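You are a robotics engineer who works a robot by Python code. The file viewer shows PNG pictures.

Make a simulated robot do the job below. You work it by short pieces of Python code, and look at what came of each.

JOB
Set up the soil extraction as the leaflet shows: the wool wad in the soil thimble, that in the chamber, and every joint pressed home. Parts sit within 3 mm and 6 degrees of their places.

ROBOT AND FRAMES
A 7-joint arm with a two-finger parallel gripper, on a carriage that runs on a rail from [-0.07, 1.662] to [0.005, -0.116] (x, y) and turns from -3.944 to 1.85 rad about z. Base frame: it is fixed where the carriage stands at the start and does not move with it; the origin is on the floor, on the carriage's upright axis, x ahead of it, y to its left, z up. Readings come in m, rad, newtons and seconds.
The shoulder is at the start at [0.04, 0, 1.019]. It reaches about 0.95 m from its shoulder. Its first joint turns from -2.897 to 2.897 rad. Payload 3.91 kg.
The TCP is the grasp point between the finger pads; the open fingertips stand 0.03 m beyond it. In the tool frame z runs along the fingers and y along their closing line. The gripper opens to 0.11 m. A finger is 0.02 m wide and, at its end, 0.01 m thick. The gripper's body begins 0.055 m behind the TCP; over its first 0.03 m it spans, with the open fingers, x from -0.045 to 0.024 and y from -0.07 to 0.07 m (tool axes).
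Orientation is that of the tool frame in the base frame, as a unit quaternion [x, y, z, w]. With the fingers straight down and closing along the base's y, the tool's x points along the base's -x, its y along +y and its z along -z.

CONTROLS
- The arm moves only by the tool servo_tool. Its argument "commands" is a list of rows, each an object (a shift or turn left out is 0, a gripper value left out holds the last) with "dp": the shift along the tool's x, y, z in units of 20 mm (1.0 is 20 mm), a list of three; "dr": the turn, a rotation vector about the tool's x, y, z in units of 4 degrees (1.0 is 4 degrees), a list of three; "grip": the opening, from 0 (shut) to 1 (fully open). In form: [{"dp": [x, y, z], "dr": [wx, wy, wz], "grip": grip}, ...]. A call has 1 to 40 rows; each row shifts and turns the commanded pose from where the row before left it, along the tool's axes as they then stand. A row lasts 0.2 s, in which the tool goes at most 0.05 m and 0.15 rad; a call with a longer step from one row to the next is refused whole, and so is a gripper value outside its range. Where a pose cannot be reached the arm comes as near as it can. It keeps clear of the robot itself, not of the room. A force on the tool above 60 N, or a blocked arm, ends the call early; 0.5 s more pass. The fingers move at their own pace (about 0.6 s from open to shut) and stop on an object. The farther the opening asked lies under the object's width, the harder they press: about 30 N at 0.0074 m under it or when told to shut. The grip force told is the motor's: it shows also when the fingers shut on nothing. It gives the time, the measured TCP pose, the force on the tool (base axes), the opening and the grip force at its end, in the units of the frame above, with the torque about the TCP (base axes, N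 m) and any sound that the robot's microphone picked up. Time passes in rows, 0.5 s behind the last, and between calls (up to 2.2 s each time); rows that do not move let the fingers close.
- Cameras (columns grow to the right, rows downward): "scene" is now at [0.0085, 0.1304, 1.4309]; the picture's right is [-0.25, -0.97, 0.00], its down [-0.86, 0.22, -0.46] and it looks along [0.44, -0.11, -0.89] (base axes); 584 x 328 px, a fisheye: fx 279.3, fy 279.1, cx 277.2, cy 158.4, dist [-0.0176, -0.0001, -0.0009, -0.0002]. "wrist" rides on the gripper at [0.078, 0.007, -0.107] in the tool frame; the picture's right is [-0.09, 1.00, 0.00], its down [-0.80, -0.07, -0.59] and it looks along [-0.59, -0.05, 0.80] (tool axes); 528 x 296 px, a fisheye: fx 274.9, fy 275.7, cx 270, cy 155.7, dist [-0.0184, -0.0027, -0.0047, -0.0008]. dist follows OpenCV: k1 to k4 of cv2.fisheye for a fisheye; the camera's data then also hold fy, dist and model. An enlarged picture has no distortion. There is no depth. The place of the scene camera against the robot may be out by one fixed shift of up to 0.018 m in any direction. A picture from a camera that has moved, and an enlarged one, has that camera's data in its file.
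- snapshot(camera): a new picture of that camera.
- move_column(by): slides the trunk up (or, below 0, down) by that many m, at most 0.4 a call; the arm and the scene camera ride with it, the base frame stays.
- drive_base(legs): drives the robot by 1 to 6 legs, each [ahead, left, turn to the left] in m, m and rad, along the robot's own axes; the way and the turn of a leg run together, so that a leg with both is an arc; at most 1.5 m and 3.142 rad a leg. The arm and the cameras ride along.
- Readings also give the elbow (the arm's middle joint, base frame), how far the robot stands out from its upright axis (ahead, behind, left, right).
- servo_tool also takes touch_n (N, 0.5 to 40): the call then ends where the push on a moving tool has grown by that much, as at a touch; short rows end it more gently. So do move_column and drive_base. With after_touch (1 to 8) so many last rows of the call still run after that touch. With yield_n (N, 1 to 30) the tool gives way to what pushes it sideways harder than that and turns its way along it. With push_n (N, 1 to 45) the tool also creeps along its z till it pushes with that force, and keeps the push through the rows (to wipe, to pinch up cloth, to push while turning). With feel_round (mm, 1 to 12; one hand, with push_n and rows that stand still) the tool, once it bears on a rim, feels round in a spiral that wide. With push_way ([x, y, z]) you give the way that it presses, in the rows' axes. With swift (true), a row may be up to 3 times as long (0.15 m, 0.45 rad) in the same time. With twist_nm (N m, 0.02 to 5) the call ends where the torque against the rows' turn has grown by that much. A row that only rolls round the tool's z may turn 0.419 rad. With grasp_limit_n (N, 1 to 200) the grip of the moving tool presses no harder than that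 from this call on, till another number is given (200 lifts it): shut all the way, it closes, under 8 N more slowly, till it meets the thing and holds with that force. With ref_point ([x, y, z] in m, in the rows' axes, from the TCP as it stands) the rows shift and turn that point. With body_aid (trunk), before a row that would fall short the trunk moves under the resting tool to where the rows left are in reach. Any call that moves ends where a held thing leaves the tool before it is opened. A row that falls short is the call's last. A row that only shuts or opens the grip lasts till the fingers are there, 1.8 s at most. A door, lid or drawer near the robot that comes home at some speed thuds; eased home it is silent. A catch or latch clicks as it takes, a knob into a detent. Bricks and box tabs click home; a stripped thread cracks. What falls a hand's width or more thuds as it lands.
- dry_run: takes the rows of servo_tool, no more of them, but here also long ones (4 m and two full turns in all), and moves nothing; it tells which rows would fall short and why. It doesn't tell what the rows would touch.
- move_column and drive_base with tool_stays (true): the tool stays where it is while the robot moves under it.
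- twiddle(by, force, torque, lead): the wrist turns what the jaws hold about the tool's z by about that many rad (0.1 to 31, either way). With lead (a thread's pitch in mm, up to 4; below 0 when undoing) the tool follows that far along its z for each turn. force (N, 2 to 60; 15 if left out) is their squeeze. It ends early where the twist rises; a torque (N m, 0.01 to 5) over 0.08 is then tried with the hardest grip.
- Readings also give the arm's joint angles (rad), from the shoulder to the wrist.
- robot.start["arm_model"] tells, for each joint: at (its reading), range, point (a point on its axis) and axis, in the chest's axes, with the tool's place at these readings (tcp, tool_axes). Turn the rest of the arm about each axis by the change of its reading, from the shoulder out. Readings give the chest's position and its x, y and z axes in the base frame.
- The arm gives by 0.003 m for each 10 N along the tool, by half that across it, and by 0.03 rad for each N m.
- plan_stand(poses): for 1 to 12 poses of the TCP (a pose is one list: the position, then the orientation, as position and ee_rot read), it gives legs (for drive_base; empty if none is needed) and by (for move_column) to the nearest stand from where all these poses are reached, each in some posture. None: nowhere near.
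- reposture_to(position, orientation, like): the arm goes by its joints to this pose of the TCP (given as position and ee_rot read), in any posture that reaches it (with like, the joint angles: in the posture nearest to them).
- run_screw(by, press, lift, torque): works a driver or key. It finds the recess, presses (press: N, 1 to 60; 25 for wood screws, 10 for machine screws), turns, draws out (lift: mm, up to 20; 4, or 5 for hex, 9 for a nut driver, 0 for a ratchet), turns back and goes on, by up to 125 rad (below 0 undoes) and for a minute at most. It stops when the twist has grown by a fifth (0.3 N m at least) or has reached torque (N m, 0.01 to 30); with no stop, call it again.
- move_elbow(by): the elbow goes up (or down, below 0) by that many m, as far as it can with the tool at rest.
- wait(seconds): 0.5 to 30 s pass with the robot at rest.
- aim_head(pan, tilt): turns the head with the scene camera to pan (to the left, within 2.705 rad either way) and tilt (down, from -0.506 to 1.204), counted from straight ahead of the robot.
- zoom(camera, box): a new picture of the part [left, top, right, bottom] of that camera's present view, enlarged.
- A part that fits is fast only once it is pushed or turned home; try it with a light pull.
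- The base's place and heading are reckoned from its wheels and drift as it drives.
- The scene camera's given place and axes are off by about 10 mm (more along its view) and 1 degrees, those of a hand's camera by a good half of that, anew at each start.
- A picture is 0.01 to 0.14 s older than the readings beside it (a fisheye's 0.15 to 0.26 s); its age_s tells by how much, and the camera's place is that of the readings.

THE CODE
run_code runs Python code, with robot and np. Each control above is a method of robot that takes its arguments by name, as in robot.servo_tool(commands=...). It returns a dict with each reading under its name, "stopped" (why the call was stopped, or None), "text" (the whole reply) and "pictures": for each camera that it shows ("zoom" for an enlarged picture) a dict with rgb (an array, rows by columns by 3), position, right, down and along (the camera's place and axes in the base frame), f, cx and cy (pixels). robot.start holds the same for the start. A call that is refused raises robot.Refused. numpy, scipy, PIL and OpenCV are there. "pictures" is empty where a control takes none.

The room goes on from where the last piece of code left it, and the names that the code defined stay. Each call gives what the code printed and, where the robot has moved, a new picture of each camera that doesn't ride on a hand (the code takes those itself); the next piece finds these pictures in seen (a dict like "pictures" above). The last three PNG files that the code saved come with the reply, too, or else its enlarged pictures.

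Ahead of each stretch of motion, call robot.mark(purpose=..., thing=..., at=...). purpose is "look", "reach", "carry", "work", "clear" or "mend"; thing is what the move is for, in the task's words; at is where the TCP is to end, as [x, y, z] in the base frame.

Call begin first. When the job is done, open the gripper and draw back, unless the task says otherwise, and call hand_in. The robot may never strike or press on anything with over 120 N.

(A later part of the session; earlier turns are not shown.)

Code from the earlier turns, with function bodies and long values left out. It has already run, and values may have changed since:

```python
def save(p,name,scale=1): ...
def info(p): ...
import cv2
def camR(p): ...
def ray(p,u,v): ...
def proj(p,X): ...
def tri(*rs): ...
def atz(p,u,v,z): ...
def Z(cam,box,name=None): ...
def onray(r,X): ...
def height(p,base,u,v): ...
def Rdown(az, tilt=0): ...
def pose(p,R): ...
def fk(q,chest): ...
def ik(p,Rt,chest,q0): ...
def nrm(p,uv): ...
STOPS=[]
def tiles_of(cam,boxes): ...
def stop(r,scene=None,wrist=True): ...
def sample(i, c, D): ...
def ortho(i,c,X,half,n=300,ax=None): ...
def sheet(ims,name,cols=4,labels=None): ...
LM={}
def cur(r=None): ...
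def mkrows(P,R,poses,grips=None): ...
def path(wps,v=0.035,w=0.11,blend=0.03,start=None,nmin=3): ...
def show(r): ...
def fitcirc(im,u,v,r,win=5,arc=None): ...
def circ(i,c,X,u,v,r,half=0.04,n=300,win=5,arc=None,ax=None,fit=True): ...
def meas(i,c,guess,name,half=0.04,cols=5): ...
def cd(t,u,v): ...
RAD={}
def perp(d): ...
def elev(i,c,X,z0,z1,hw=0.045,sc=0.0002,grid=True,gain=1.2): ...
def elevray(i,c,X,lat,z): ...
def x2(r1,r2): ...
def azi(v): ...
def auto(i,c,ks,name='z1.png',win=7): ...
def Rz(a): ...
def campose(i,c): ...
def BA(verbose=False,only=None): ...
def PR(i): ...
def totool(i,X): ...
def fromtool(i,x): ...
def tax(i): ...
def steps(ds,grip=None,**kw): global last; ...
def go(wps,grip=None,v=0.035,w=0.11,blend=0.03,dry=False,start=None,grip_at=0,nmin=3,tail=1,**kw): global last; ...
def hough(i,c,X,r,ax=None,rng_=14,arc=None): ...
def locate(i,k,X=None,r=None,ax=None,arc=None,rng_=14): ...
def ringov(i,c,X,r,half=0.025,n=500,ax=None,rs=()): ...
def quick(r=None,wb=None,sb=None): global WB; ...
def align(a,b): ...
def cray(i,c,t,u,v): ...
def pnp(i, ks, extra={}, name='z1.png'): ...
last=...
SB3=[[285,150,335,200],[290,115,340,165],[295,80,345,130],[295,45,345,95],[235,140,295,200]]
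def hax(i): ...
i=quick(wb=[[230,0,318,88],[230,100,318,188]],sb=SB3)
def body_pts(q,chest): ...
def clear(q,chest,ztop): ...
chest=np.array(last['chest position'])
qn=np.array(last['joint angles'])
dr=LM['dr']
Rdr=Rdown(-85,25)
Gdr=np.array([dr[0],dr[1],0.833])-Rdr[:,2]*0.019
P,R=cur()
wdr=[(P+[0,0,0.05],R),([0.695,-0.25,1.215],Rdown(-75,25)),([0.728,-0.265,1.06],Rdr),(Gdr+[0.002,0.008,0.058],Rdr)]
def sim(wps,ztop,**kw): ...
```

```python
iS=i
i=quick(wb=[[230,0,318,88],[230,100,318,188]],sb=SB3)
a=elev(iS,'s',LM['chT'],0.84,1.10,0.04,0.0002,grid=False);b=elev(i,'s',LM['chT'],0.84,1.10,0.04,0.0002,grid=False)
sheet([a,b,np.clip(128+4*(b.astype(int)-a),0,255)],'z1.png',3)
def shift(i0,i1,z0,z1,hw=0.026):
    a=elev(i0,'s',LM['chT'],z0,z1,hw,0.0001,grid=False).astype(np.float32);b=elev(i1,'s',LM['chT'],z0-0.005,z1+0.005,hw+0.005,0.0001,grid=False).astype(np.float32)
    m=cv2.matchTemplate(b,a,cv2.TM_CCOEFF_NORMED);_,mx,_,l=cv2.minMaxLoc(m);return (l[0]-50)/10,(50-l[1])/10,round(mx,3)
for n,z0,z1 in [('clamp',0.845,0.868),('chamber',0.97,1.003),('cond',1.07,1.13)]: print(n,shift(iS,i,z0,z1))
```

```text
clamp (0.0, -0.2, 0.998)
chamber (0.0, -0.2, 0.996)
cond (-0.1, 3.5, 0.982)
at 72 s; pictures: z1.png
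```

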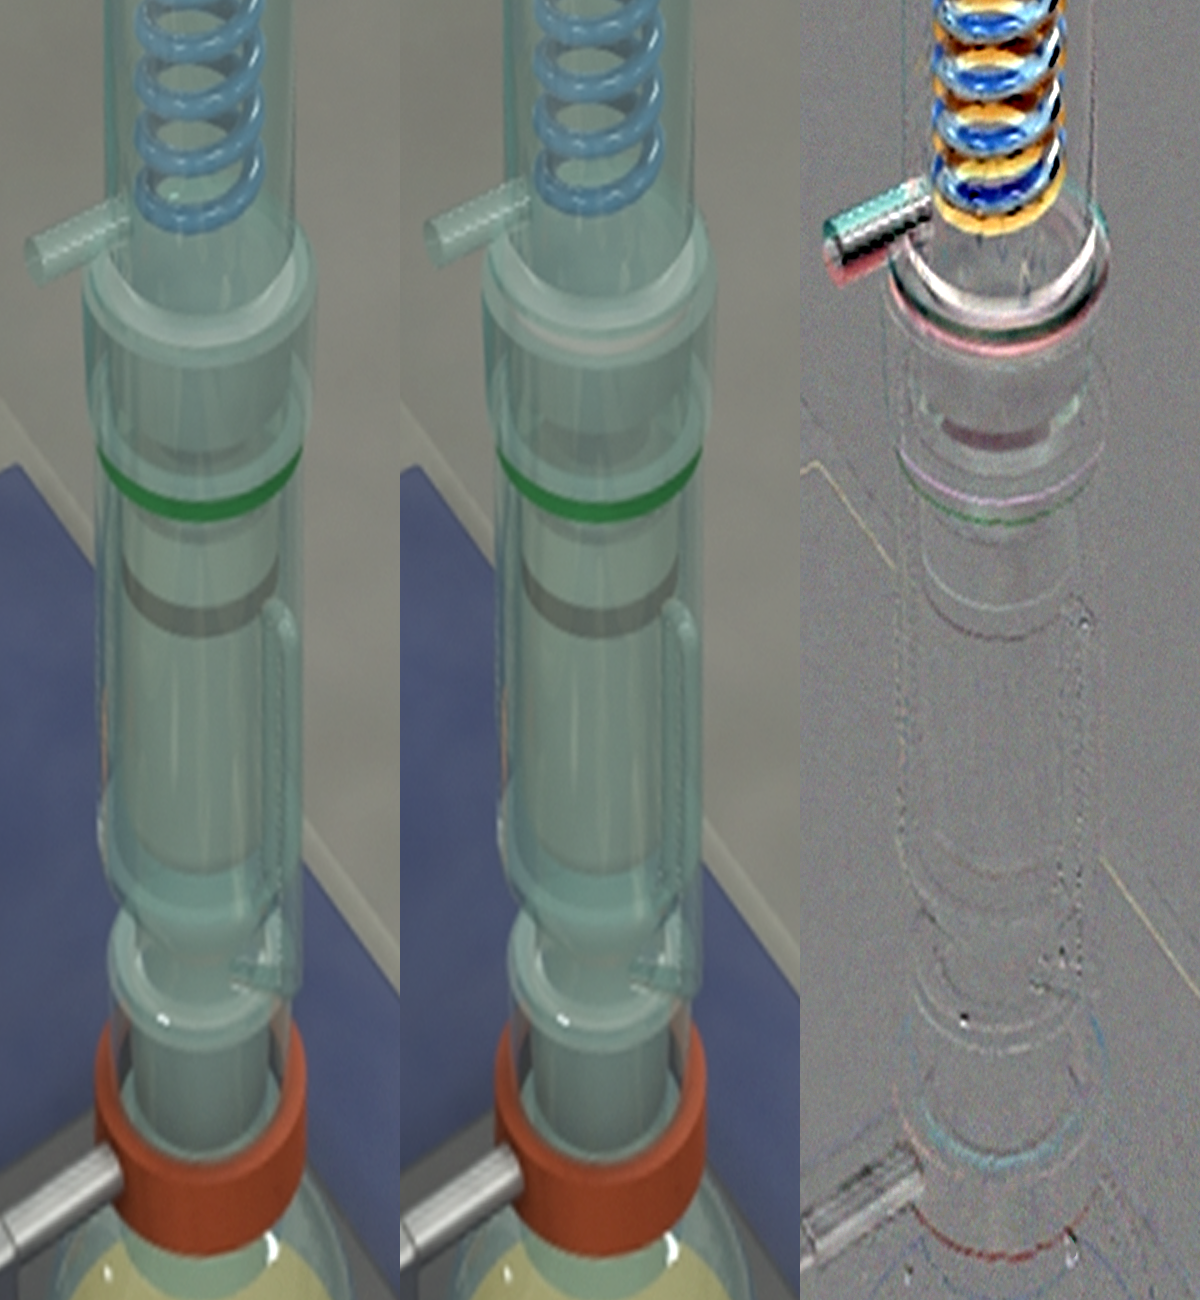

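```python
robot.mark(purpose='mend',thing='condenser joint in the chamber',at=[0.5896,-0.335,1.187])
steps([[0,0,0.005],[0,0,0.007],[0,0,0.006],[0,0,0.004]])
robot.mark(purpose='work',thing='condenser joint in the chamber',at=[0.5896,-0.335,1.187])
steps([[0,0,-0.005]]*4+[[0,0,-0.003]]*2+[[0,0,-0.002]]*4+[[0,0,0]]*2,touch_n=22)
i=quick(wb=[[230,0,318,88],[230,100,318,188]],sb=SB3)
for n,z0,z1 in [('clamp',0.845,0.868),('chamber',0.97,1.003),('cond',1.07,1.13)]: print(n,shift(iS,i,z0,z1))
save(STOPS[i]['wf'],'z1.png',2)
```

```text
time_s: 72.8
position: [0.5896, -0.3349, 1.212]
ee_rot: [0.122, 0.978, -0.024, 0.168]
wrist_force: [0.5, -0.2, -1.1]
ft_torque: [0.01, -0.02, -0.03]
opening: 0.0254
finger_force: 29.8
joint angles: [0.552, 0.349, 0.195, 1.497, -0.037, 0.962, -0.115]
elbow: [0.1871, -0.1899, 1.4666]
joints allow a turn about the tool's z of: [3.316, -3.491]
trunk travel left (down, up): [-0.565, 0.025]
chest position: [0.0038, -0.1117, 1.119]
stopped: None
moved [ 0.  -0.2 23.6]
time_s: 75.4
position: [0.589, -0.3354, 1.1854]
ee_rot: [0.121, 0.977, -0.026, 0.174]
wrist_force: [1.5, -0.6, 15.6]
mean force: [0.87, -0.36, 15.7]
ft_torque: [0.0, -0.03, 0.04]
opening: 0.0254
finger_force: 30.1
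joint angles: [0.55, 0.36, 0.192, 1.559, -0.038, 0.88, -0.117]
elbow: [0.1949, -0.1921, 1.4618]
joints allow a turn about the tool's z of: [3.84, -3.491]
trunk travel left (down, up): [-0.565, 0.025]
chest position: [0.0046, -0.1115, 1.1196]
heard: snap
stopped: None
moved [ -0.6  -0.5 -26.6]
clamp (-0.1, -0.1, 0.997)
chamber (-0.2, -0.2, 0.995)
cond (-0.2, -0.3, 0.982)
at 75 s; pictures: scene, z1.png
```

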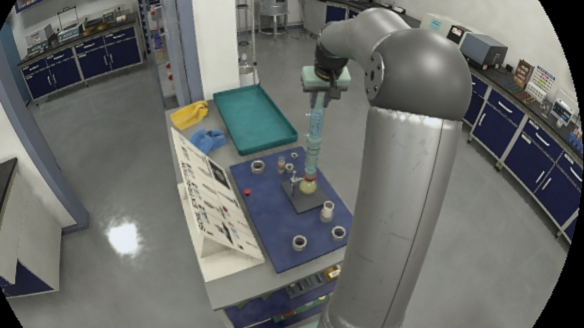

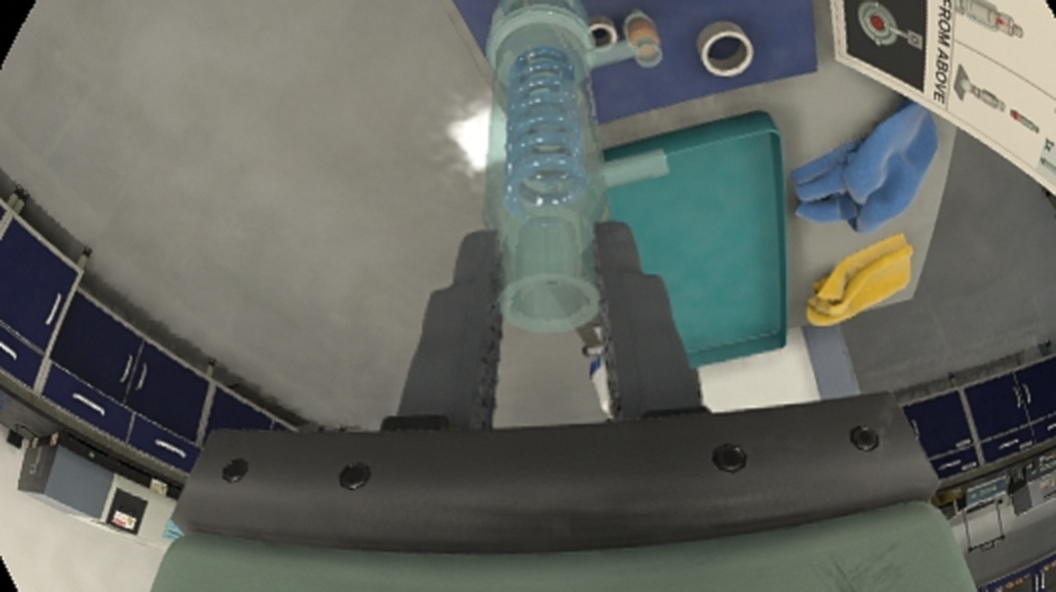

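```python
steps([[0,0,0.003],[0,0,0.003],[0,0,0.002],[0,0,0],[0,0,0],[0,0,0]])
print(last.keys())
```

```text
time_s: 76.7
position: [0.5889, -0.3354, 1.1854]
ee_rot: [0.122, 0.977, -0.026, 0.172]
wrist_force: [2.5, -1.2, 2.2]
mean force: [1.8, -0.95, 2.46]
ft_torque: [-0.06, -0.14, 0.05]
opening: 0.0254
finger_force: 30.1
joint angles: [0.55, 0.36, 0.19, 1.557, -0.037, 0.885, -0.117]
elbow: [0.1949, -0.1921, 1.4618]
joints allow a turn about the tool's z of: [3.84, -3.491]
trunk travel left (down, up): [-0.565, 0.025]
chest position: [0.0045, -0.1111, 1.1194]
stopped: None
moved [-0.1  0.   0. ]
dict_keys(['stopped', 'text', 'time_s', 'position', 'ee_rot', 'wrist_force', 'mean force', 'ft_torque', 'opening', 'finger_force', 'joint angles', 'elbow', "joints allow a turn about the tool's z of", 'trunk travel left (down, up)', 'robot x, y, heading', 'stands out', 'chest position', 'chest axes', 'head pan, tilt', 'pictures'])
at 77 s; pictures: scene
```

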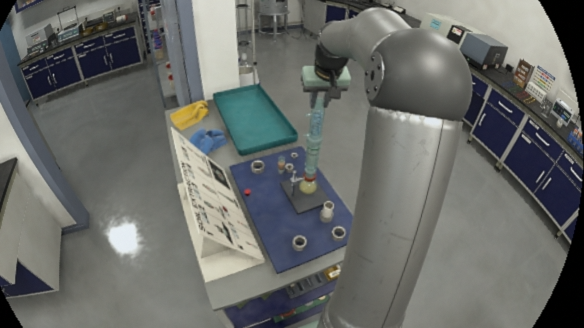

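```python
steps([[0,0,0.0015],[0,0,0.001],[0,0,0.0007],[0,0,0],[0,0,0],[0,0,0]])
i=quick(wb=[[230,100,318,188]],sb=SB3)
for n,z0,z1 in [('clamp',0.845,0.868),('chamber',0.97,1.003),('cond',1.07,1.13)]: print(n,shift(iS,i,z0,z1))
```

```text
time_s: 78.0
position: [0.589, -0.3357, 1.1854]
ee_rot: [0.122, 0.978, -0.024, 0.169]
wrist_force: [2.0, 1.4, -5.7]
mean force: [1.75, 1.11, -5.25]
ft_torque: [0.03, -0.07, 0.04]
opening: 0.0254
finger_force: 30.0
joint angles: [0.552, 0.36, 0.19, 1.553, -0.035, 0.892, -0.119]
elbow: [0.1949, -0.1921, 1.4618]
joints allow a turn about the tool's z of: [3.84, -3.491]
trunk travel left (down, up): [-0.565, 0.025]
chest position: [0.0049, -0.1111, 1.1194]
stopped: None
moved [ 0.1 -0.3  0. ]
clamp (0.2, -0.1, 0.997)
chamber (0.3, -0.1, 0.996)
cond (0.4, -0.1, 0.987)
at 78 s; pictures: scene, 602_zoom.png, 603_zoom.png, 604_zoom.png
```

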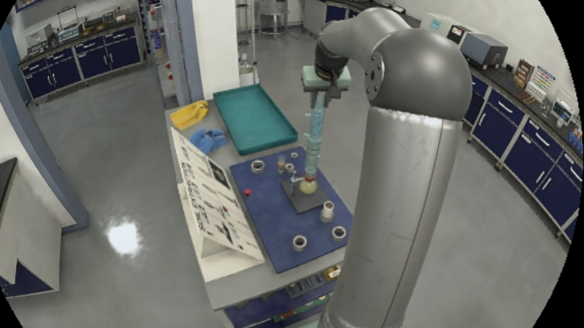

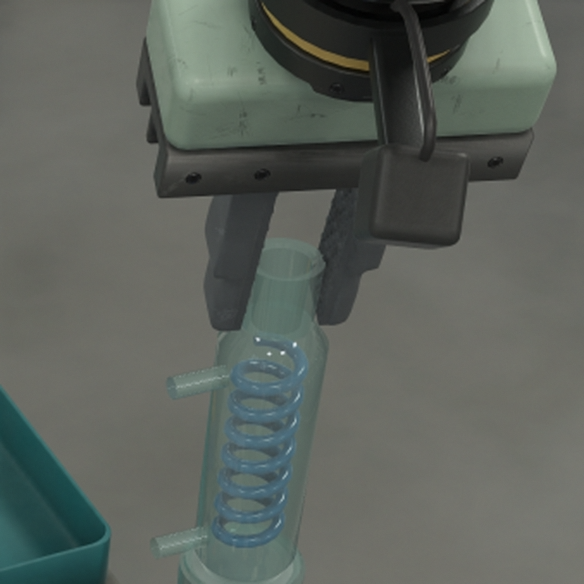

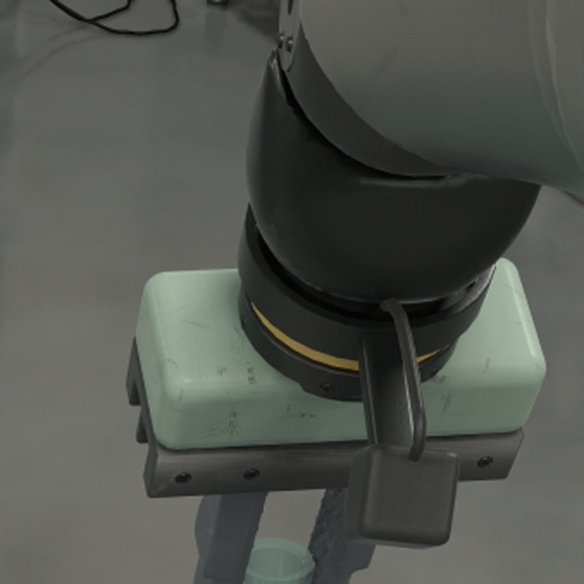

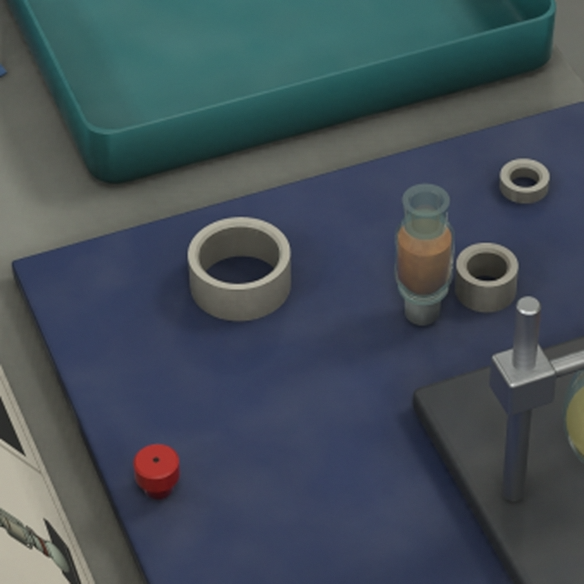

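```python
P,R=cur()
robot.mark(purpose='clear',thing='condenser',at=list(map(float,P+[0,0,0.05])))
last=robot.servo_tool(commands=[dict(dp=(R.T@np.array([0,0,-0.0018])/0.02).tolist()),dict(grip=0.056/0.11)]);show(last)
i=quick(wb=[[230,100,318,188],[230,0,318,88],[290,0,378,88],[340,0,428,88]],sb=SB3);iR=i
for n,z0,z1 in [('clamp',0.845,0.868),('chamber',0.97,1.003),('cond',1.07,1.13)]: print(n,shift(iS,i,z0,z1))
LM['coT']=np.array([*LM['chT'][:2],1.178]);RAD['coT']=RAD['co']
auto(i,'w',['coT','rC','dr'],'z1.png');auto(i,'s',['coT','rC','rD','rE','stp','rod','dr'],'z2.png')
BA(only=['coT','chT','dr','stp'])
ch=np.array(last['chest position'])
for q3 in (-0.8,-0.4,0,0.4,0.8):
    q,e=ik(Gdr,Rdr,ch,np.array([0.1+0.5*q3,1.19,q3,1.05,-0.4,0.86,1.6]))
    print(np.round(q,2),fk(q,ch)[2][3],min(np.hypot(max(0,np.hypot(*(p-LM['chT'])[:2])-0.038),max(0,p[2]-1.18))-r for p,r,n in body_pts(q,ch) if n in('fore1','fore2','wrist')))
```

```text
time_s: 79.0
position: [0.5901, -0.3353, 1.1856]
ee_rot: [0.122, 0.978, -0.024, 0.169]
wrist_force: [0.8, -0.6, -1.2]
ft_torque: [-0.02, -0.02, 0.0]
opening: 0.0567
finger_force: 0.0
joint angles: [0.552, 0.361, 0.19, 1.552, -0.035, 0.894, -0.12]
elbow: [0.1949, -0.1921, 1.4618]
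joints allow a turn about the tool's z of: [3.84, -3.491]
trunk travel left (down, up): [-0.565, 0.025]
chest position: [0.0045, -0.1111, 1.1195]
stopped: None
clamp (0.0, -0.2, 0.998)
chamber (-0.1, -0.2, 0.996)
cond (-0.1, -0.2, 0.982)
coT [-1.2954  0.685   0.    ] 13.21 0.02 1.0
rC [ 0.4076 -0.2575  0.    ] 24.87 0.04 1.0
dr [ 0.4198 -0.1078  0.    ] 11.04 0.06 0.99
coT [-1.6859  1.4269  0.    ] 13.54 0.37 1.0
rC [-0.5566  0.3775  0.    ] 24.96 0.33 1.0
rD [-0.4869  0.4916  0.    ] 15.13 0.26 1.0
rE [-0.5488  0.578   0.    ] 12.73 0.25 1.0
stp [-0.5432  0.3352  0.    ] 1.24 0.24 1.0
rod [-0.4973  0.5256  0.    ] 4.92 0.46 0.96
dr [-0.5199  0.4294  0.    ] 11.09 0.25 0.98
cost 22.616001977965436 
cal [  1.6  -0.1   0.5   4.4   7.3   2.6   9.2   1.    3.5 -20.4 -13.1  -4.6
  -0.3   0.3  -0.1] 
pose [5, 7, 8, 15, 20, 31] [[ 0.4  0.7 -0.4 -0.3 -1.8  1.5 -0.2 -0.3 -0.2]
 [ 0.   0.5  0.5  0.7  1.2 -0.2 -0.  -0.  -0. ]
 [ 0.3 -0.1  0.9  1.5  0.3  0.6 -0.3 -0.3 -0.2]
 [ 0.8  1.2  0.  -0.9  0.7 -0.4 -0.1 -0.2 -0. ]
 [ 0.4 -0.3 -1.4 -0.3  0.2 -0.4  0.   0.  -0. ]
 [-0.3 -0.2  0.3  0.7  0.6  0.3 -0.4 -0.5 -0.2]]
chT [ 0.596  -0.3361  1.0465  0.0237] [0.8 0.5 1.4]
coT [ 0.5972 -0.3365  1.1763  0.0136] [2.1 1.1 1.9]
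dr [ 0.7204 -0.285   0.8674  0.0111] [1.  0.6 1.6]
stp [ 0.6609 -0.1337  0.8101  0.0014] [0.9 0.8 1.6]
[-0.08  1.22 -0.4   1.05 -0.08  0.83  1.48] [ 0.4132 -0.098   1.2179] 0.07106282393362941
[-0.01  1.2  -0.25  1.05 -0.26  0.84  1.57] [ 0.4116 -0.1185  1.2244] 0.07106279870913058
[ 0.07  1.18 -0.09  1.05 -0.45  0.87  1.67] [ 0.4093 -0.1414  1.2281] 0.07106278825804489
[ 0.16  1.18  0.09  1.05 -0.66  0.92  1.76] [ 0.4063 -0.1671  1.2281] 0.06462527833129188
[ 0.26  1.2   0.29  1.05 -0.87  0.98  1.85] [ 0.4023 -0.1953  1.223 ] 0.05130185050307019
at 79 s; pictures: scene, z1.png, z2.png
```

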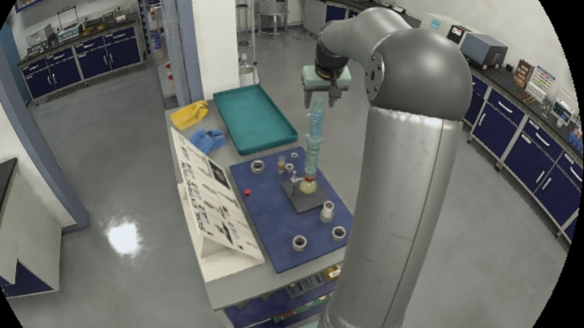

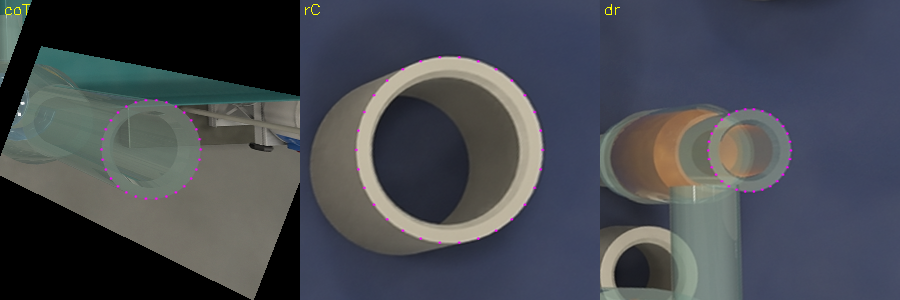

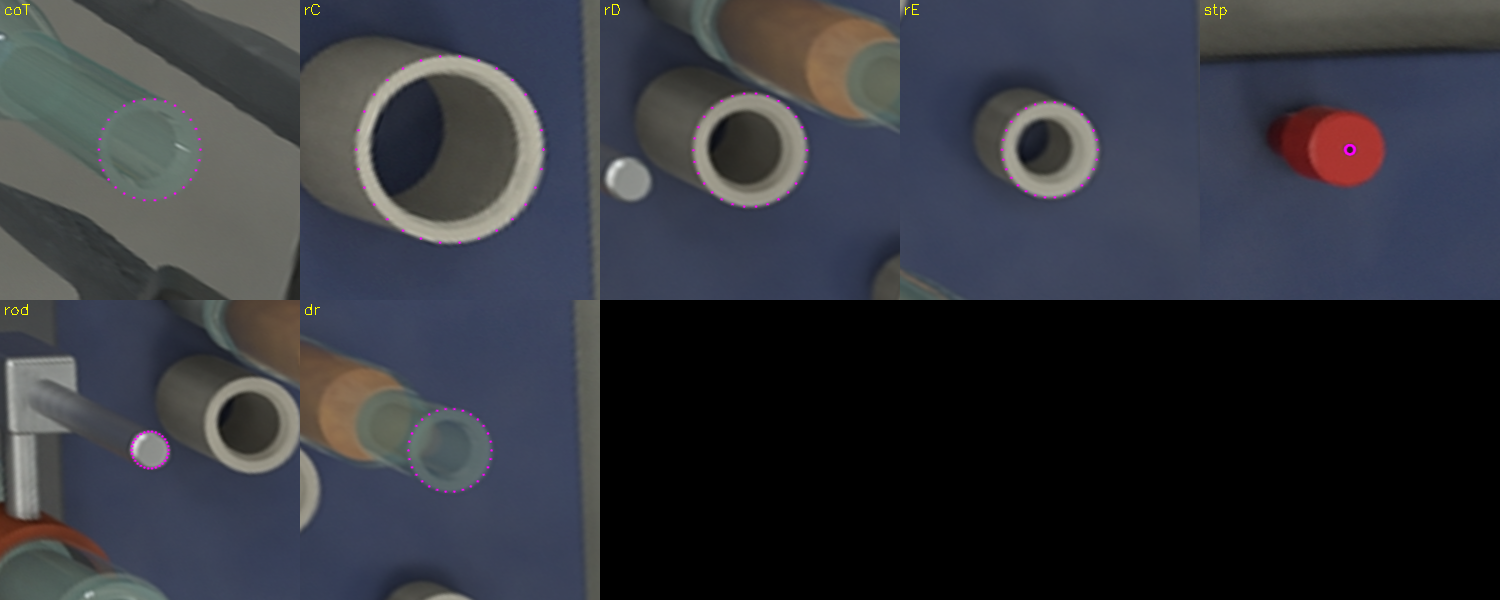

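```python
P,R=cur();dr=LM['dr'].copy();Gdr=np.array([dr[0],dr[1],0.833])-Rdr[:,2]*0.019
robot.mark(purpose='reach',thing='drying tube',at=list(map(float,Gdr)))
wdr=[(P+[0,0,0.055],R),([0.695,-0.245,1.22],Rdown(-75,25)),([0.728,-0.258,1.06],Rdr),(Gdr+[0.001,0.006,0.058],Rdr)]
go(wdr,blend=0.022,v=0.032,w=0.125,tail=2)
i=quick(wb=[[x,y,x+88,y+88] for y in (0,60,120) for x in (90,160,230,300)],sb=[[255,125,315,185]])
save(STOPS[i]['wf'],'z1.png',2);save(STOPS[i]['s'][0],'z2.png')
X,o=locate(i,'dr',rng_=25);print(X,o['X'],o['e']);sheet([o['im']],'z3.png',1)
```

```text
time_s: 84.3
position: [0.7223, -0.2707, 0.9106]
ee_rot: [0.66, 0.72, -0.145, 0.161]
wrist_force: [0.5, -0.4, 0.2]
mean force: [0.13, 0.06, 0.2]
ft_torque: [-0.01, -0.05, -0.04]
opening: 0.0567
finger_force: 0.1
joint angles: [0.024, 1.087, -0.169, 1.077, -0.351, 0.927, 1.592]
elbow: [0.3982, -0.1276, 1.2612]
joints allow a turn about the tool's z of: [1.92, -4.887]
trunk travel left (down, up): [-0.565, 0.025]
chest position: [0.0044, -0.1111, 1.119]
stopped: None
err mm [1.627  0.2617 2.3802] deg [ 0.0045 -0.2134  0.0263]
[ 0.7184 -0.2867  0.8692] [ 0.7184 -0.289   0.8674] 0.03082598892820343
at 84 s; pictures: scene, z1.png, z2.png, z3.png
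```

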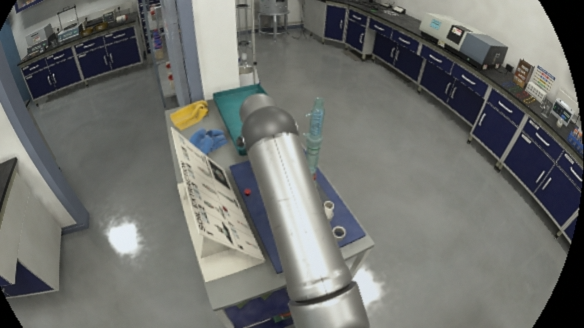

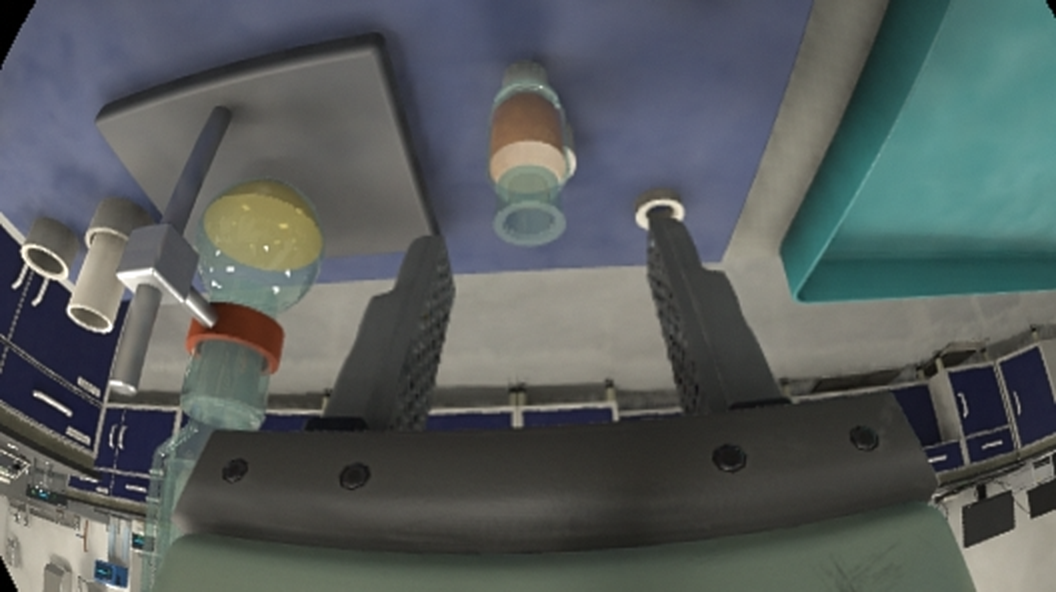

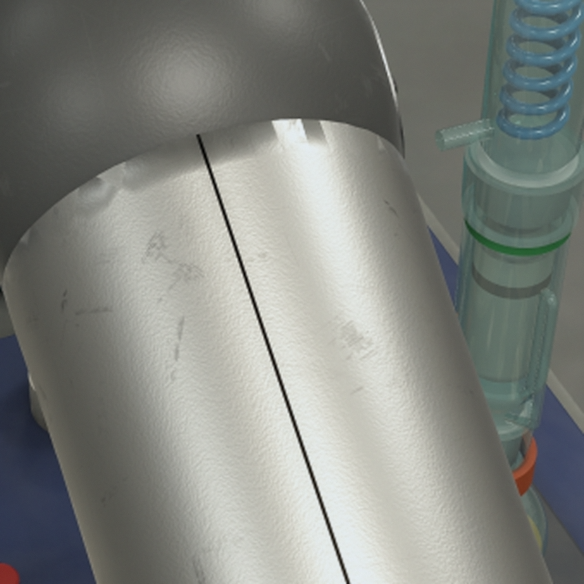

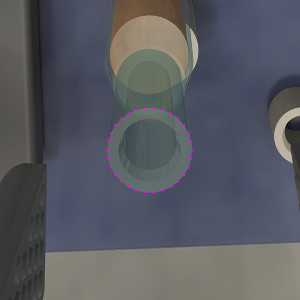

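```python
P,R=cur();off=X-LM['dr'];D=Gdr+off-P
lat=D*[1,1,0]
steps([lat/4+[0,0,D[2]/12]]*4+[[0,0,D[2]/12]]*8+[[0,0,0]]*2,touch_n=3)
WD=[[230,y,318,y+88] for y in (40,90,135)]+[[10,130,98,218],[90,130,178,218]]
i=quick(wb=WD)
X,o=locate(i,'dr',X=X,rng_=20);d=totool(i,X);print(X,o['X'],d,o['e'],o['fr']);iD0=i;drT0=d;ims=[o['im']]
if abs(d[1])<0.0025 and last['stopped'] is None and o['e']<0.35:
    last=robot.servo_tool(commands=[dict(dp=[0,d[1]*0.8/0.02,0],grip=0.038/0.11),dict(grip=0.031/0.11),dict(grip=0.0)]); show(last)
    i=quick(wb=WD)
    X,o=locate(i,'dr',X=X,rng_=20);d=totool(i,X);print(X,o['X'],d,o['e']);ims.append(o['im'])
save(STOPS[i]['wf'],'z1.png',2);sheet(ims,'z2.png',2)
```

```text
time_s: 87.3
position: [0.7153, -0.2783, 0.8516]
ee_rot: [0.66, 0.72, -0.145, 0.161]
wrist_force: [-0.4, -0.3, 0.2]
mean force: [0.36, 0.03, -0.31]
ft_torque: [0.01, 0.0, 0.01]
opening: 0.0567
finger_force: 0.0
joint angles: [0.028, 1.173, -0.185, 1.086, -0.351, 0.834, 1.62]
elbow: [0.4094, -0.1273, 1.2319]
joints allow a turn about the tool's z of: [1.92, -4.887]
trunk travel left (down, up): [-0.565, 0.025]
chest position: [0.0044, -0.1111, 1.119]
stopped: None
moved [ -7.   -7.6 -59. ]
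[ 0.7185 -0.2861  0.8695] [ 0.7185 -0.2867  0.8692] [-0.0148  0.0025 -0.0128] 0.026436296749768218 1.0
at 87 s; pictures: scene, z1.png, z2.png
```

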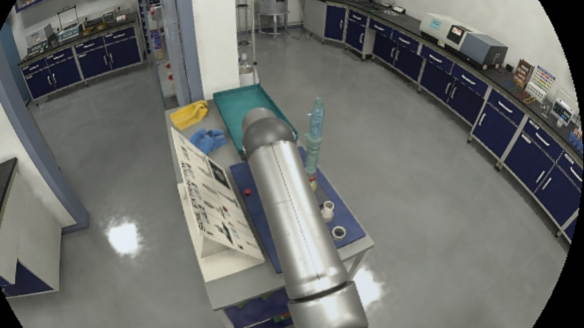

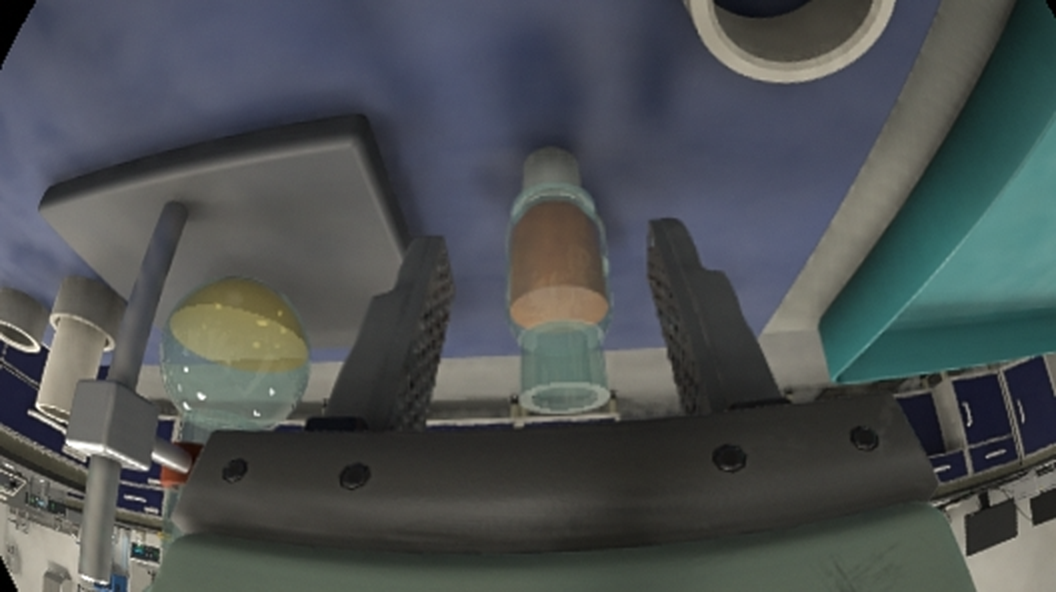

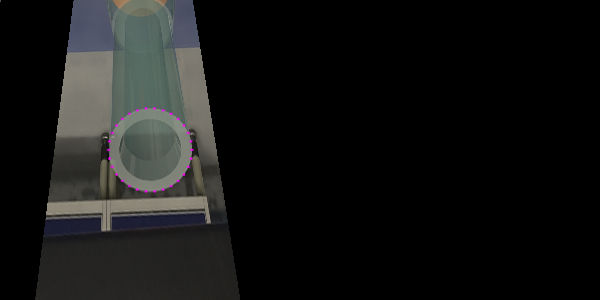

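```python
last=robot.servo_tool(commands=[dict(dp=[0,0.0026/0.02,0],grip=0.042/0.11),dict(grip=0.034/0.11),dict(grip=0.029/0.11),dict(grip=0.0)]); show(last)
i=quick(wb=WD);iD=i
X,o=locate(i,'dr',X=X,rng_=20);d=totool(i,X);print(X,o['X'],d,o['e']);drT=d
save(STOPS[i]['wf'],'z1.png',2)
sheet([elev(iD0,'w',fromtool(iD0,drT0),0.77,0.885,0.025,0.00015),elev(iD,'w',X,0.77,0.885,0.025,0.00015)],'z2.png',2)
```

```text
time_s: 88.3
position: [0.7177, -0.2788, 0.8508]
ee_rot: [0.66, 0.72, -0.144, 0.161]
wrist_force: [-0.2, -0.1, -0.2]
mean force: [0.01, -0.13, -0.2]
ft_torque: [0.0, 0.03, -0.01]
opening: 0.0268
finger_force: 30.1
joint angles: [0.028, 1.182, -0.185, 1.07, -0.349, 0.841, 1.618]
elbow: [0.4093, -0.1302, 1.228]
joints allow a turn about the tool's z of: [1.92, -4.887]
trunk travel left (down, up): [-0.565, 0.025]
chest position: [0.0045, -0.1111, 1.1189]
stopped: None
[ 0.7182 -0.2872  0.8694] [ 0.7182 -0.287   0.8695] [-0.0155 -0.0001 -0.0133] 0.1786879526015568
at 88 s; pictures: scene, z1.png, z2.png
```

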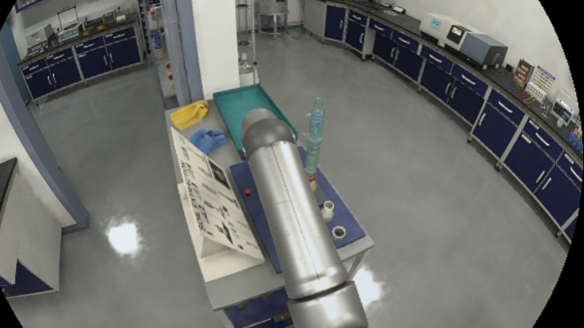

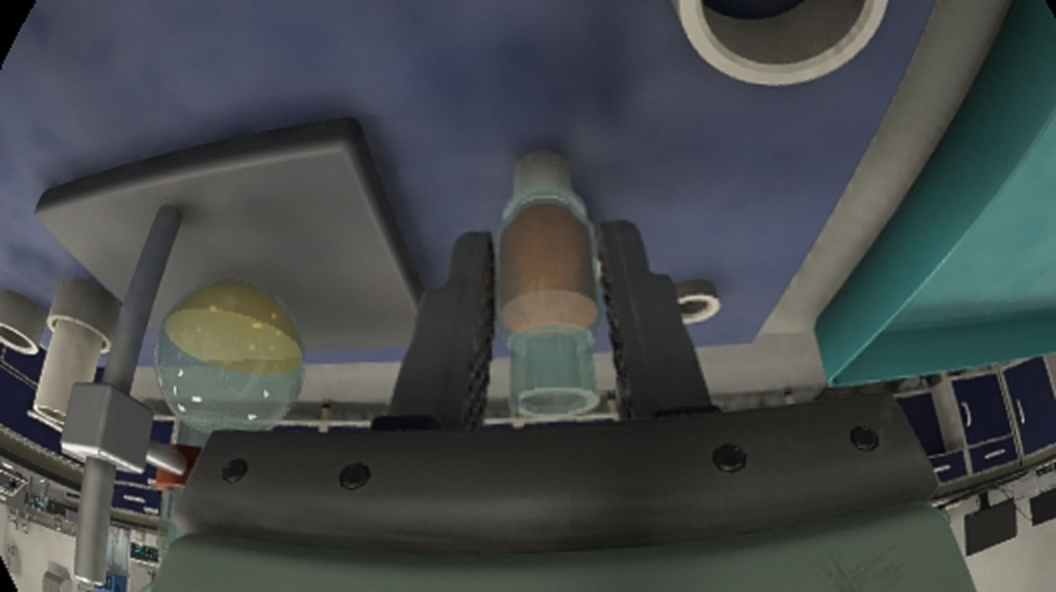

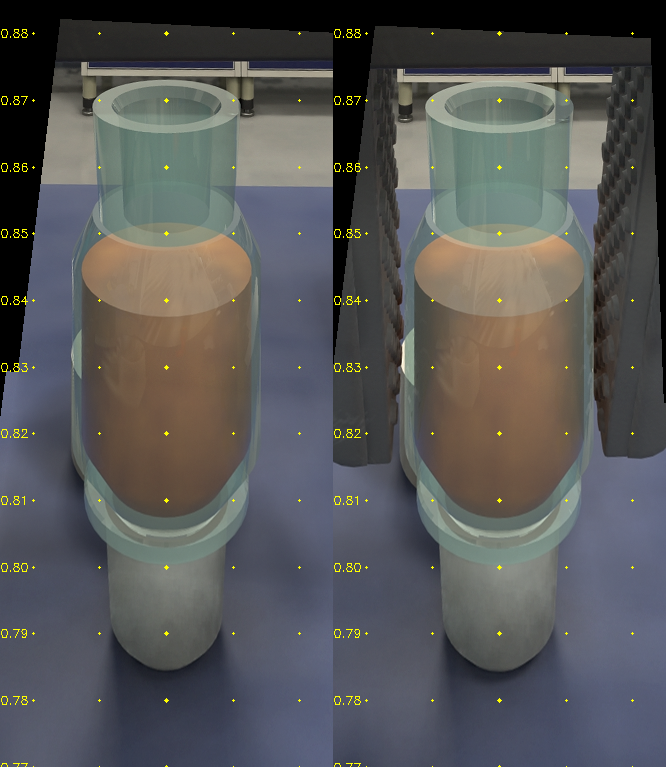

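```python
P,R=cur();drB=drT+R.T@np.array([0,0,-0.0794]);print(drB)
Rp=Rz(5)@R;c=(LM['coT']+[*LM['chT'][:2],1.177])/2
Ph=c+[0,0,0.011]-Rp@drB
robot.mark(purpose='carry',thing='drying tube',at=list(map(float,Ph-[0,0,0.03])))
wps=[(P+[0,0.003,0.06],R),([0.725,-0.258,1.08],R),([0.68,-0.262,1.27],R),(Ph+[0,0,0.03],Rp),(Ph,Rp)]
go(wps,dry=True,blend=0.022,v=0.032)
go(wps,blend=0.022,v=0.032,tail=2)
i=quick(wb=[[230,y,318,y+88] for y in (0,40,90,135)]+[[140,0,228,88]],sb=SB3)
save(STOPS[i]['wf'],'z1.png',2)
Xc,oc=locate(i,'coT',ax=hax(i),rng_=20);Xd,od=locate(i,'dr',X=fromtool(i,drT));print(Xc,oc['X'],oc['e'],totool(i,Xd),fromtool(i,drB),Xd)
sheet([oc['im'],od['im']],'z2.png',2)
sheet([elev(i,'s',c,1.14,1.28,0.035,0.00015),elev(i,'w',Xc,1.14,1.28,0.035,0.00015)],'z3.png',2)
```

```text
[ 0.018  -0.0006  0.0587]
22 every row is in reach
time_s: 93.0
position: [0.5985, -0.3267, 1.249]
ee_rot: [0.627, 0.748, -0.139, 0.167]
wrist_force: [0.4, 0.2, -0.4]
mean force: [-0.31, -0.33, -0.37]
ft_torque: [0.02, 0.02, 0.01]
opening: 0.0268
finger_force: 29.9
joint angles: [0.14, 0.429, -0.143, 1.292, -0.353, 1.248, 1.215]
elbow: [0.2336, -0.1452, 1.4496]
joints allow a turn about the tool's z of: [1.92, -4.363]
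trunk travel left (down, up): [-0.565, 0.025]
chest position: [0.0045, -0.1111, 1.1196]
stopped: None
err mm [3.1488 1.2798 0.5618] deg [-0.196   0.1795  0.032 ]
[ 0.5951 -0.3374  1.1773] [ 0.5952 -0.3384  1.1763] 0.012469050259184655 [-0.015   0.0001 -0.0137] [ 0.5995 -0.3352  1.1882] [ 0.5999 -0.3343  1.2678]
at 93 s; pictures: scene, z1.png, z2.png, z3.png
```

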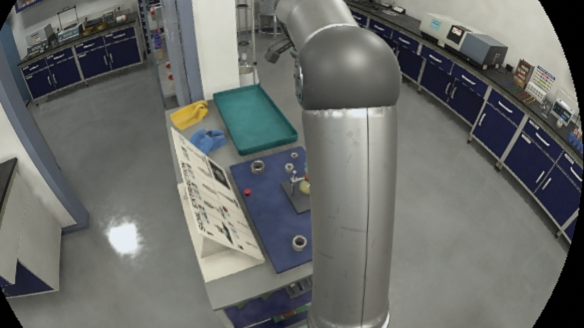

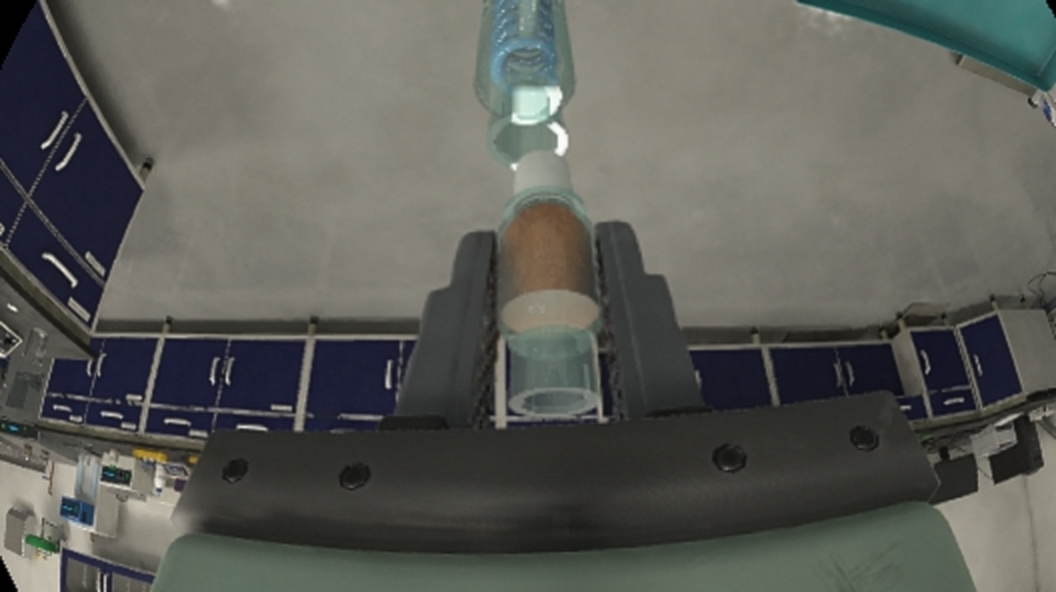

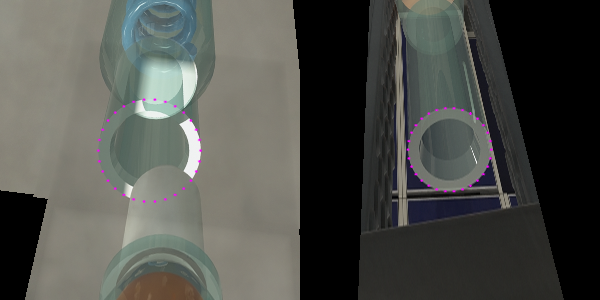

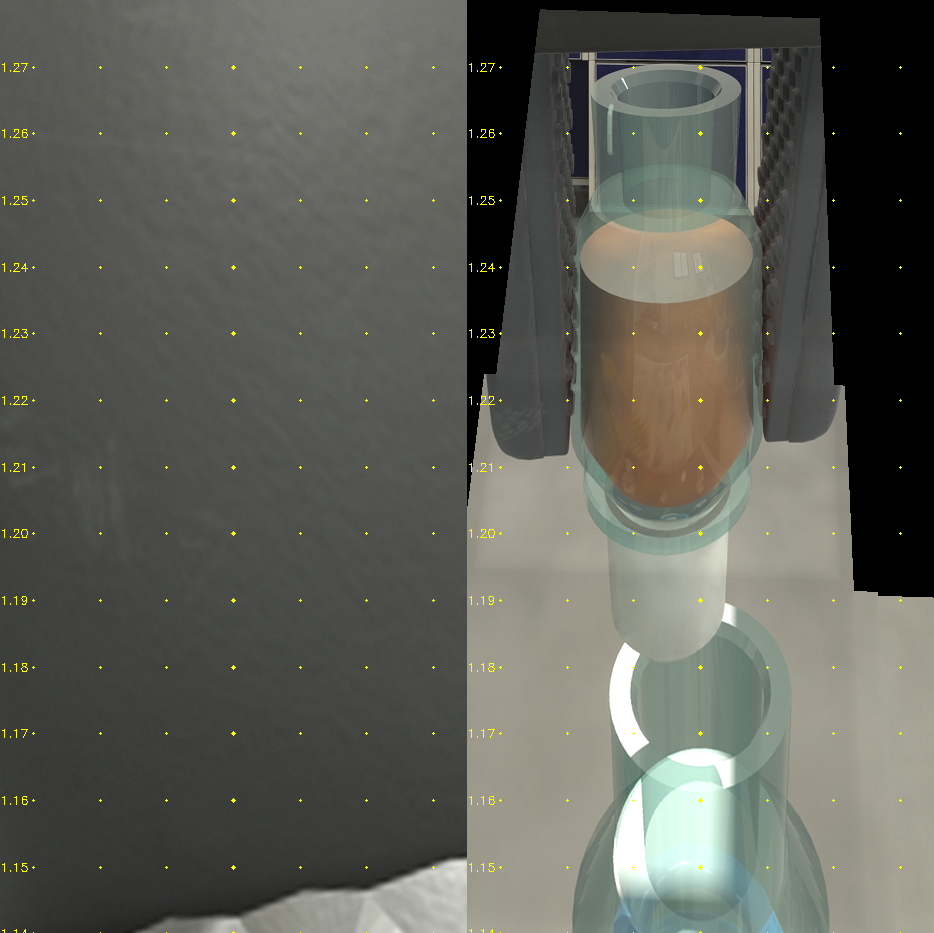

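```python
steps([[-0.0022,-0.0012,-0.003],[-0.002,-0.0011,-0.003],[0,0,0],[0,0,0]])
i=quick(wb=[[230,y,318,y+88] for y in (0,40,90,135)])
Xc,oc=locate(i,'coT',X=Xc,ax=hax(i),rng_=20,arc=(-20,200));print(Xc,oc['X'],oc['e'],fromtool(i,drB))
sheet([elev(i,'w',Xc,1.14,1.22,0.03,0.0001)],'z3.png',1)
```

```text
time_s: 93.9
position: [0.5938, -0.3288, 1.2433]
ee_rot: [0.628, 0.747, -0.139, 0.167]
wrist_force: [-0.4, 0.1, 0.5]
mean force: [0.2, 0.05, -0.37]
ft_torque: [0.01, -0.03, -0.04]
opening: 0.0268
finger_force: 29.9
joint angles: [0.141, 0.421, -0.145, 1.318, -0.354, 1.229, 1.218]
elbow: [0.2314, -0.1471, 1.4514]
joints allow a turn about the tool's z of: [1.92, -4.363]
trunk travel left (down, up): [-0.565, 0.025]
chest position: [0.0044, -0.1111, 1.1196]
stopped: None
moved [-4.7 -2.1 -5.7]
[ 0.5942 -0.3373  1.177 ] [ 0.5942 -0.3371  1.1773] 0.04815430988205449 [ 0.5949 -0.3373  1.1825]
at 94 s; pictures: scene, z3.png
```

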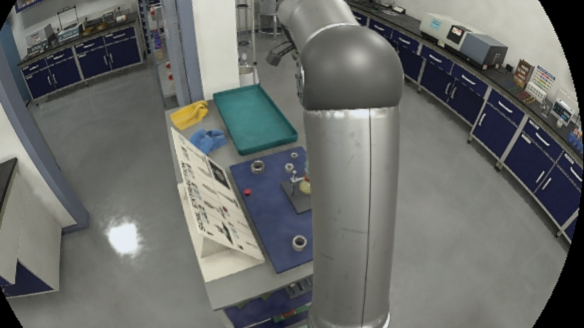

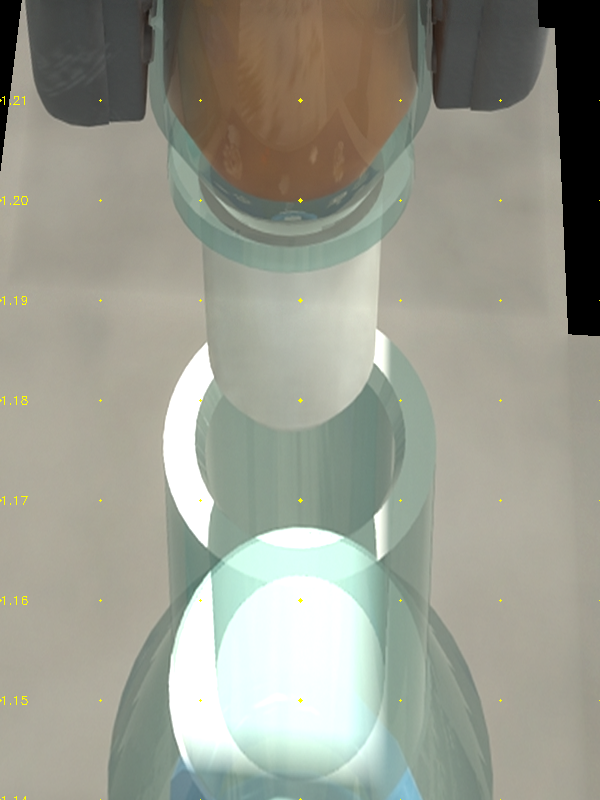

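```python
robot.mark(purpose='work',thing='drying tube joint in the condenser',at=list(map(float,cur()[0]-[0,0,0.025])))
steps([[-0.0006,0,-0.003]]+[[0,0,-0.004]]*5+[[0,0,-0.003]]*2+[[0,0,-0.002]]*2+[[0,0,0]]*2,touch_n=18)
i=quick(wb=[[230,y,318,y+88] for y in (0,40,90,135)])
Xd,od=locate(i,'dr',X=fromtool(i,drT));print(totool(i,Xd),Xd)
sheet([elev(i,'w',Xd,1.14,1.27,0.03,0.00012)],'z3.png',1)
```

```text
time_s: 96.5
position: [0.5935, -0.3303, 1.2165]
ee_rot: [0.628, 0.747, -0.139, 0.17]
wrist_force: [-0.4, -2.0, 14.8]
mean force: [0.76, -2.89, 14.29]
ft_torque: [0.02, 0.13, -0.02]
opening: 0.0267
finger_force: 29.8
joint angles: [0.134, 0.428, -0.152, 1.386, -0.365, 1.157, 1.248]
elbow: [0.2322, -0.1458, 1.4502]
joints allow a turn about the tool's z of: [2.618, -4.538]
trunk travel left (down, up): [-0.565, 0.025]
chest position: [0.0042, -0.1122, 1.1197]
heard: snap
stopped: None
moved [ -0.3  -1.5 -26.8]
[-0.0145  0.0001 -0.0143] [ 0.5947 -0.3371  1.2356]
at 97 s; pictures: scene, z3.png
```

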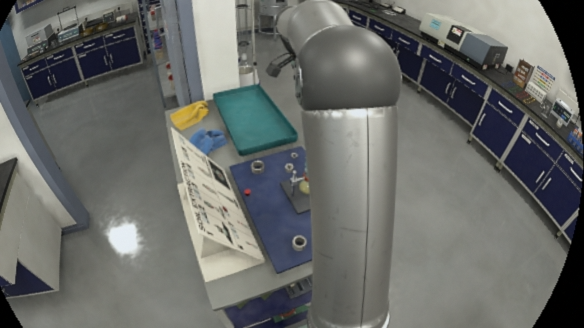

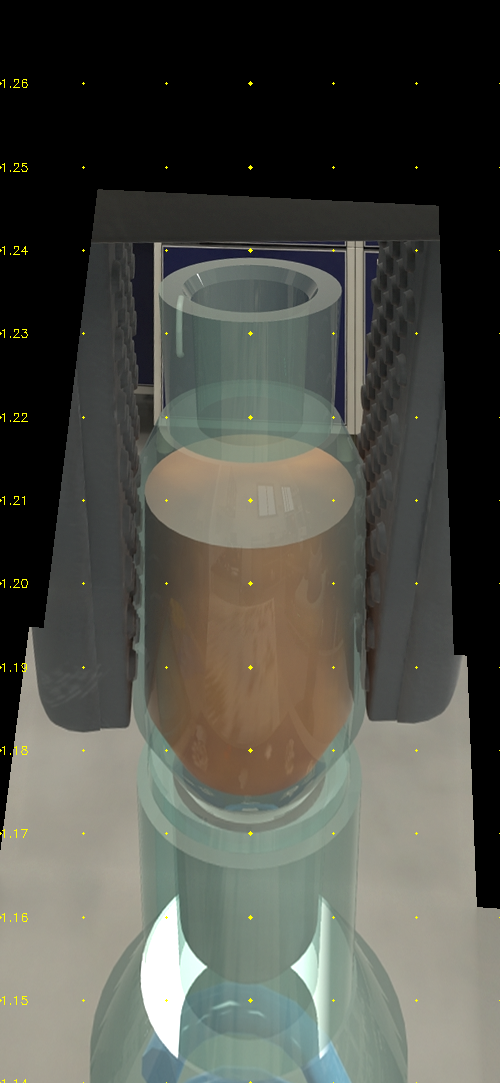

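```python
steps([[0,0,0.003],[0,0,0.003],[0,0,0.0015],[0,0,0],[0,0,0],[0,0,0]])
fz=last['mean force'][2]
if fz>-1.6 and 'pop' not in last['text']:
    dz=min(0.003,(fz+2.6)/2400)
    steps([[0,0,dz*0.6],[0,0,dz*0.4],[0,0,0],[0,0,0],[0,0,0]])
i=quick(wb=[[230,y,318,y+88] for y in (0,40,90,135)])
Xd,od=locate(i,'dr',X=fromtool(i,drT));print(totool(i,Xd),Xd)
sheet([elev(i,'w',Xd,1.14,1.25,0.03,0.00012)],'z3.png',1)
```

```text
time_s: 97.8
position: [0.5938, -0.3303, 1.2165]
ee_rot: [0.628, 0.747, -0.139, 0.168]
wrist_force: [-0.7, -2.4, 2.6]
mean force: [0.0, -1.93, 3.07]
ft_torque: [-0.07, -0.01, -0.01]
opening: 0.0267
finger_force: 30.0
joint angles: [0.134, 0.428, -0.152, 1.384, -0.363, 1.161, 1.248]
elbow: [0.2322, -0.1458, 1.4502]
joints allow a turn about the tool's z of: [2.618, -4.538]
trunk travel left (down, up): [-0.565, 0.025]
chest position: [0.0047, -0.1124, 1.1196]
stopped: None
moved [0.3 0.  0. ]
time_s: 99.0
position: [0.5938, -0.3303, 1.2166]
ee_rot: [0.628, 0.747, -0.14, 0.168]
wrist_force: [0.4, -3.8, -6.1]
mean force: [-0.93, -2.14, -4.85]
ft_torque: [-0.11, 0.0, 0.02]
opening: 0.0267
finger_force: 30.0
joint angles: [0.134, 0.426, -0.152, 1.384, -0.363, 1.162, 1.246]
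elbow: [0.2322, -0.1458, 1.4502]
joints allow a turn about the tool's z of: [2.618, -4.538]
trunk travel left (down, up): [-0.565, 0.025]
chest position: [0.0039, -0.1115, 1.1194]
stopped: None
moved [0.  0.  0.1]
[-0.0148 -0.     -0.0139] [ 0.595  -0.3377  1.2355]
at 99 s; pictures: scene, z3.png
```

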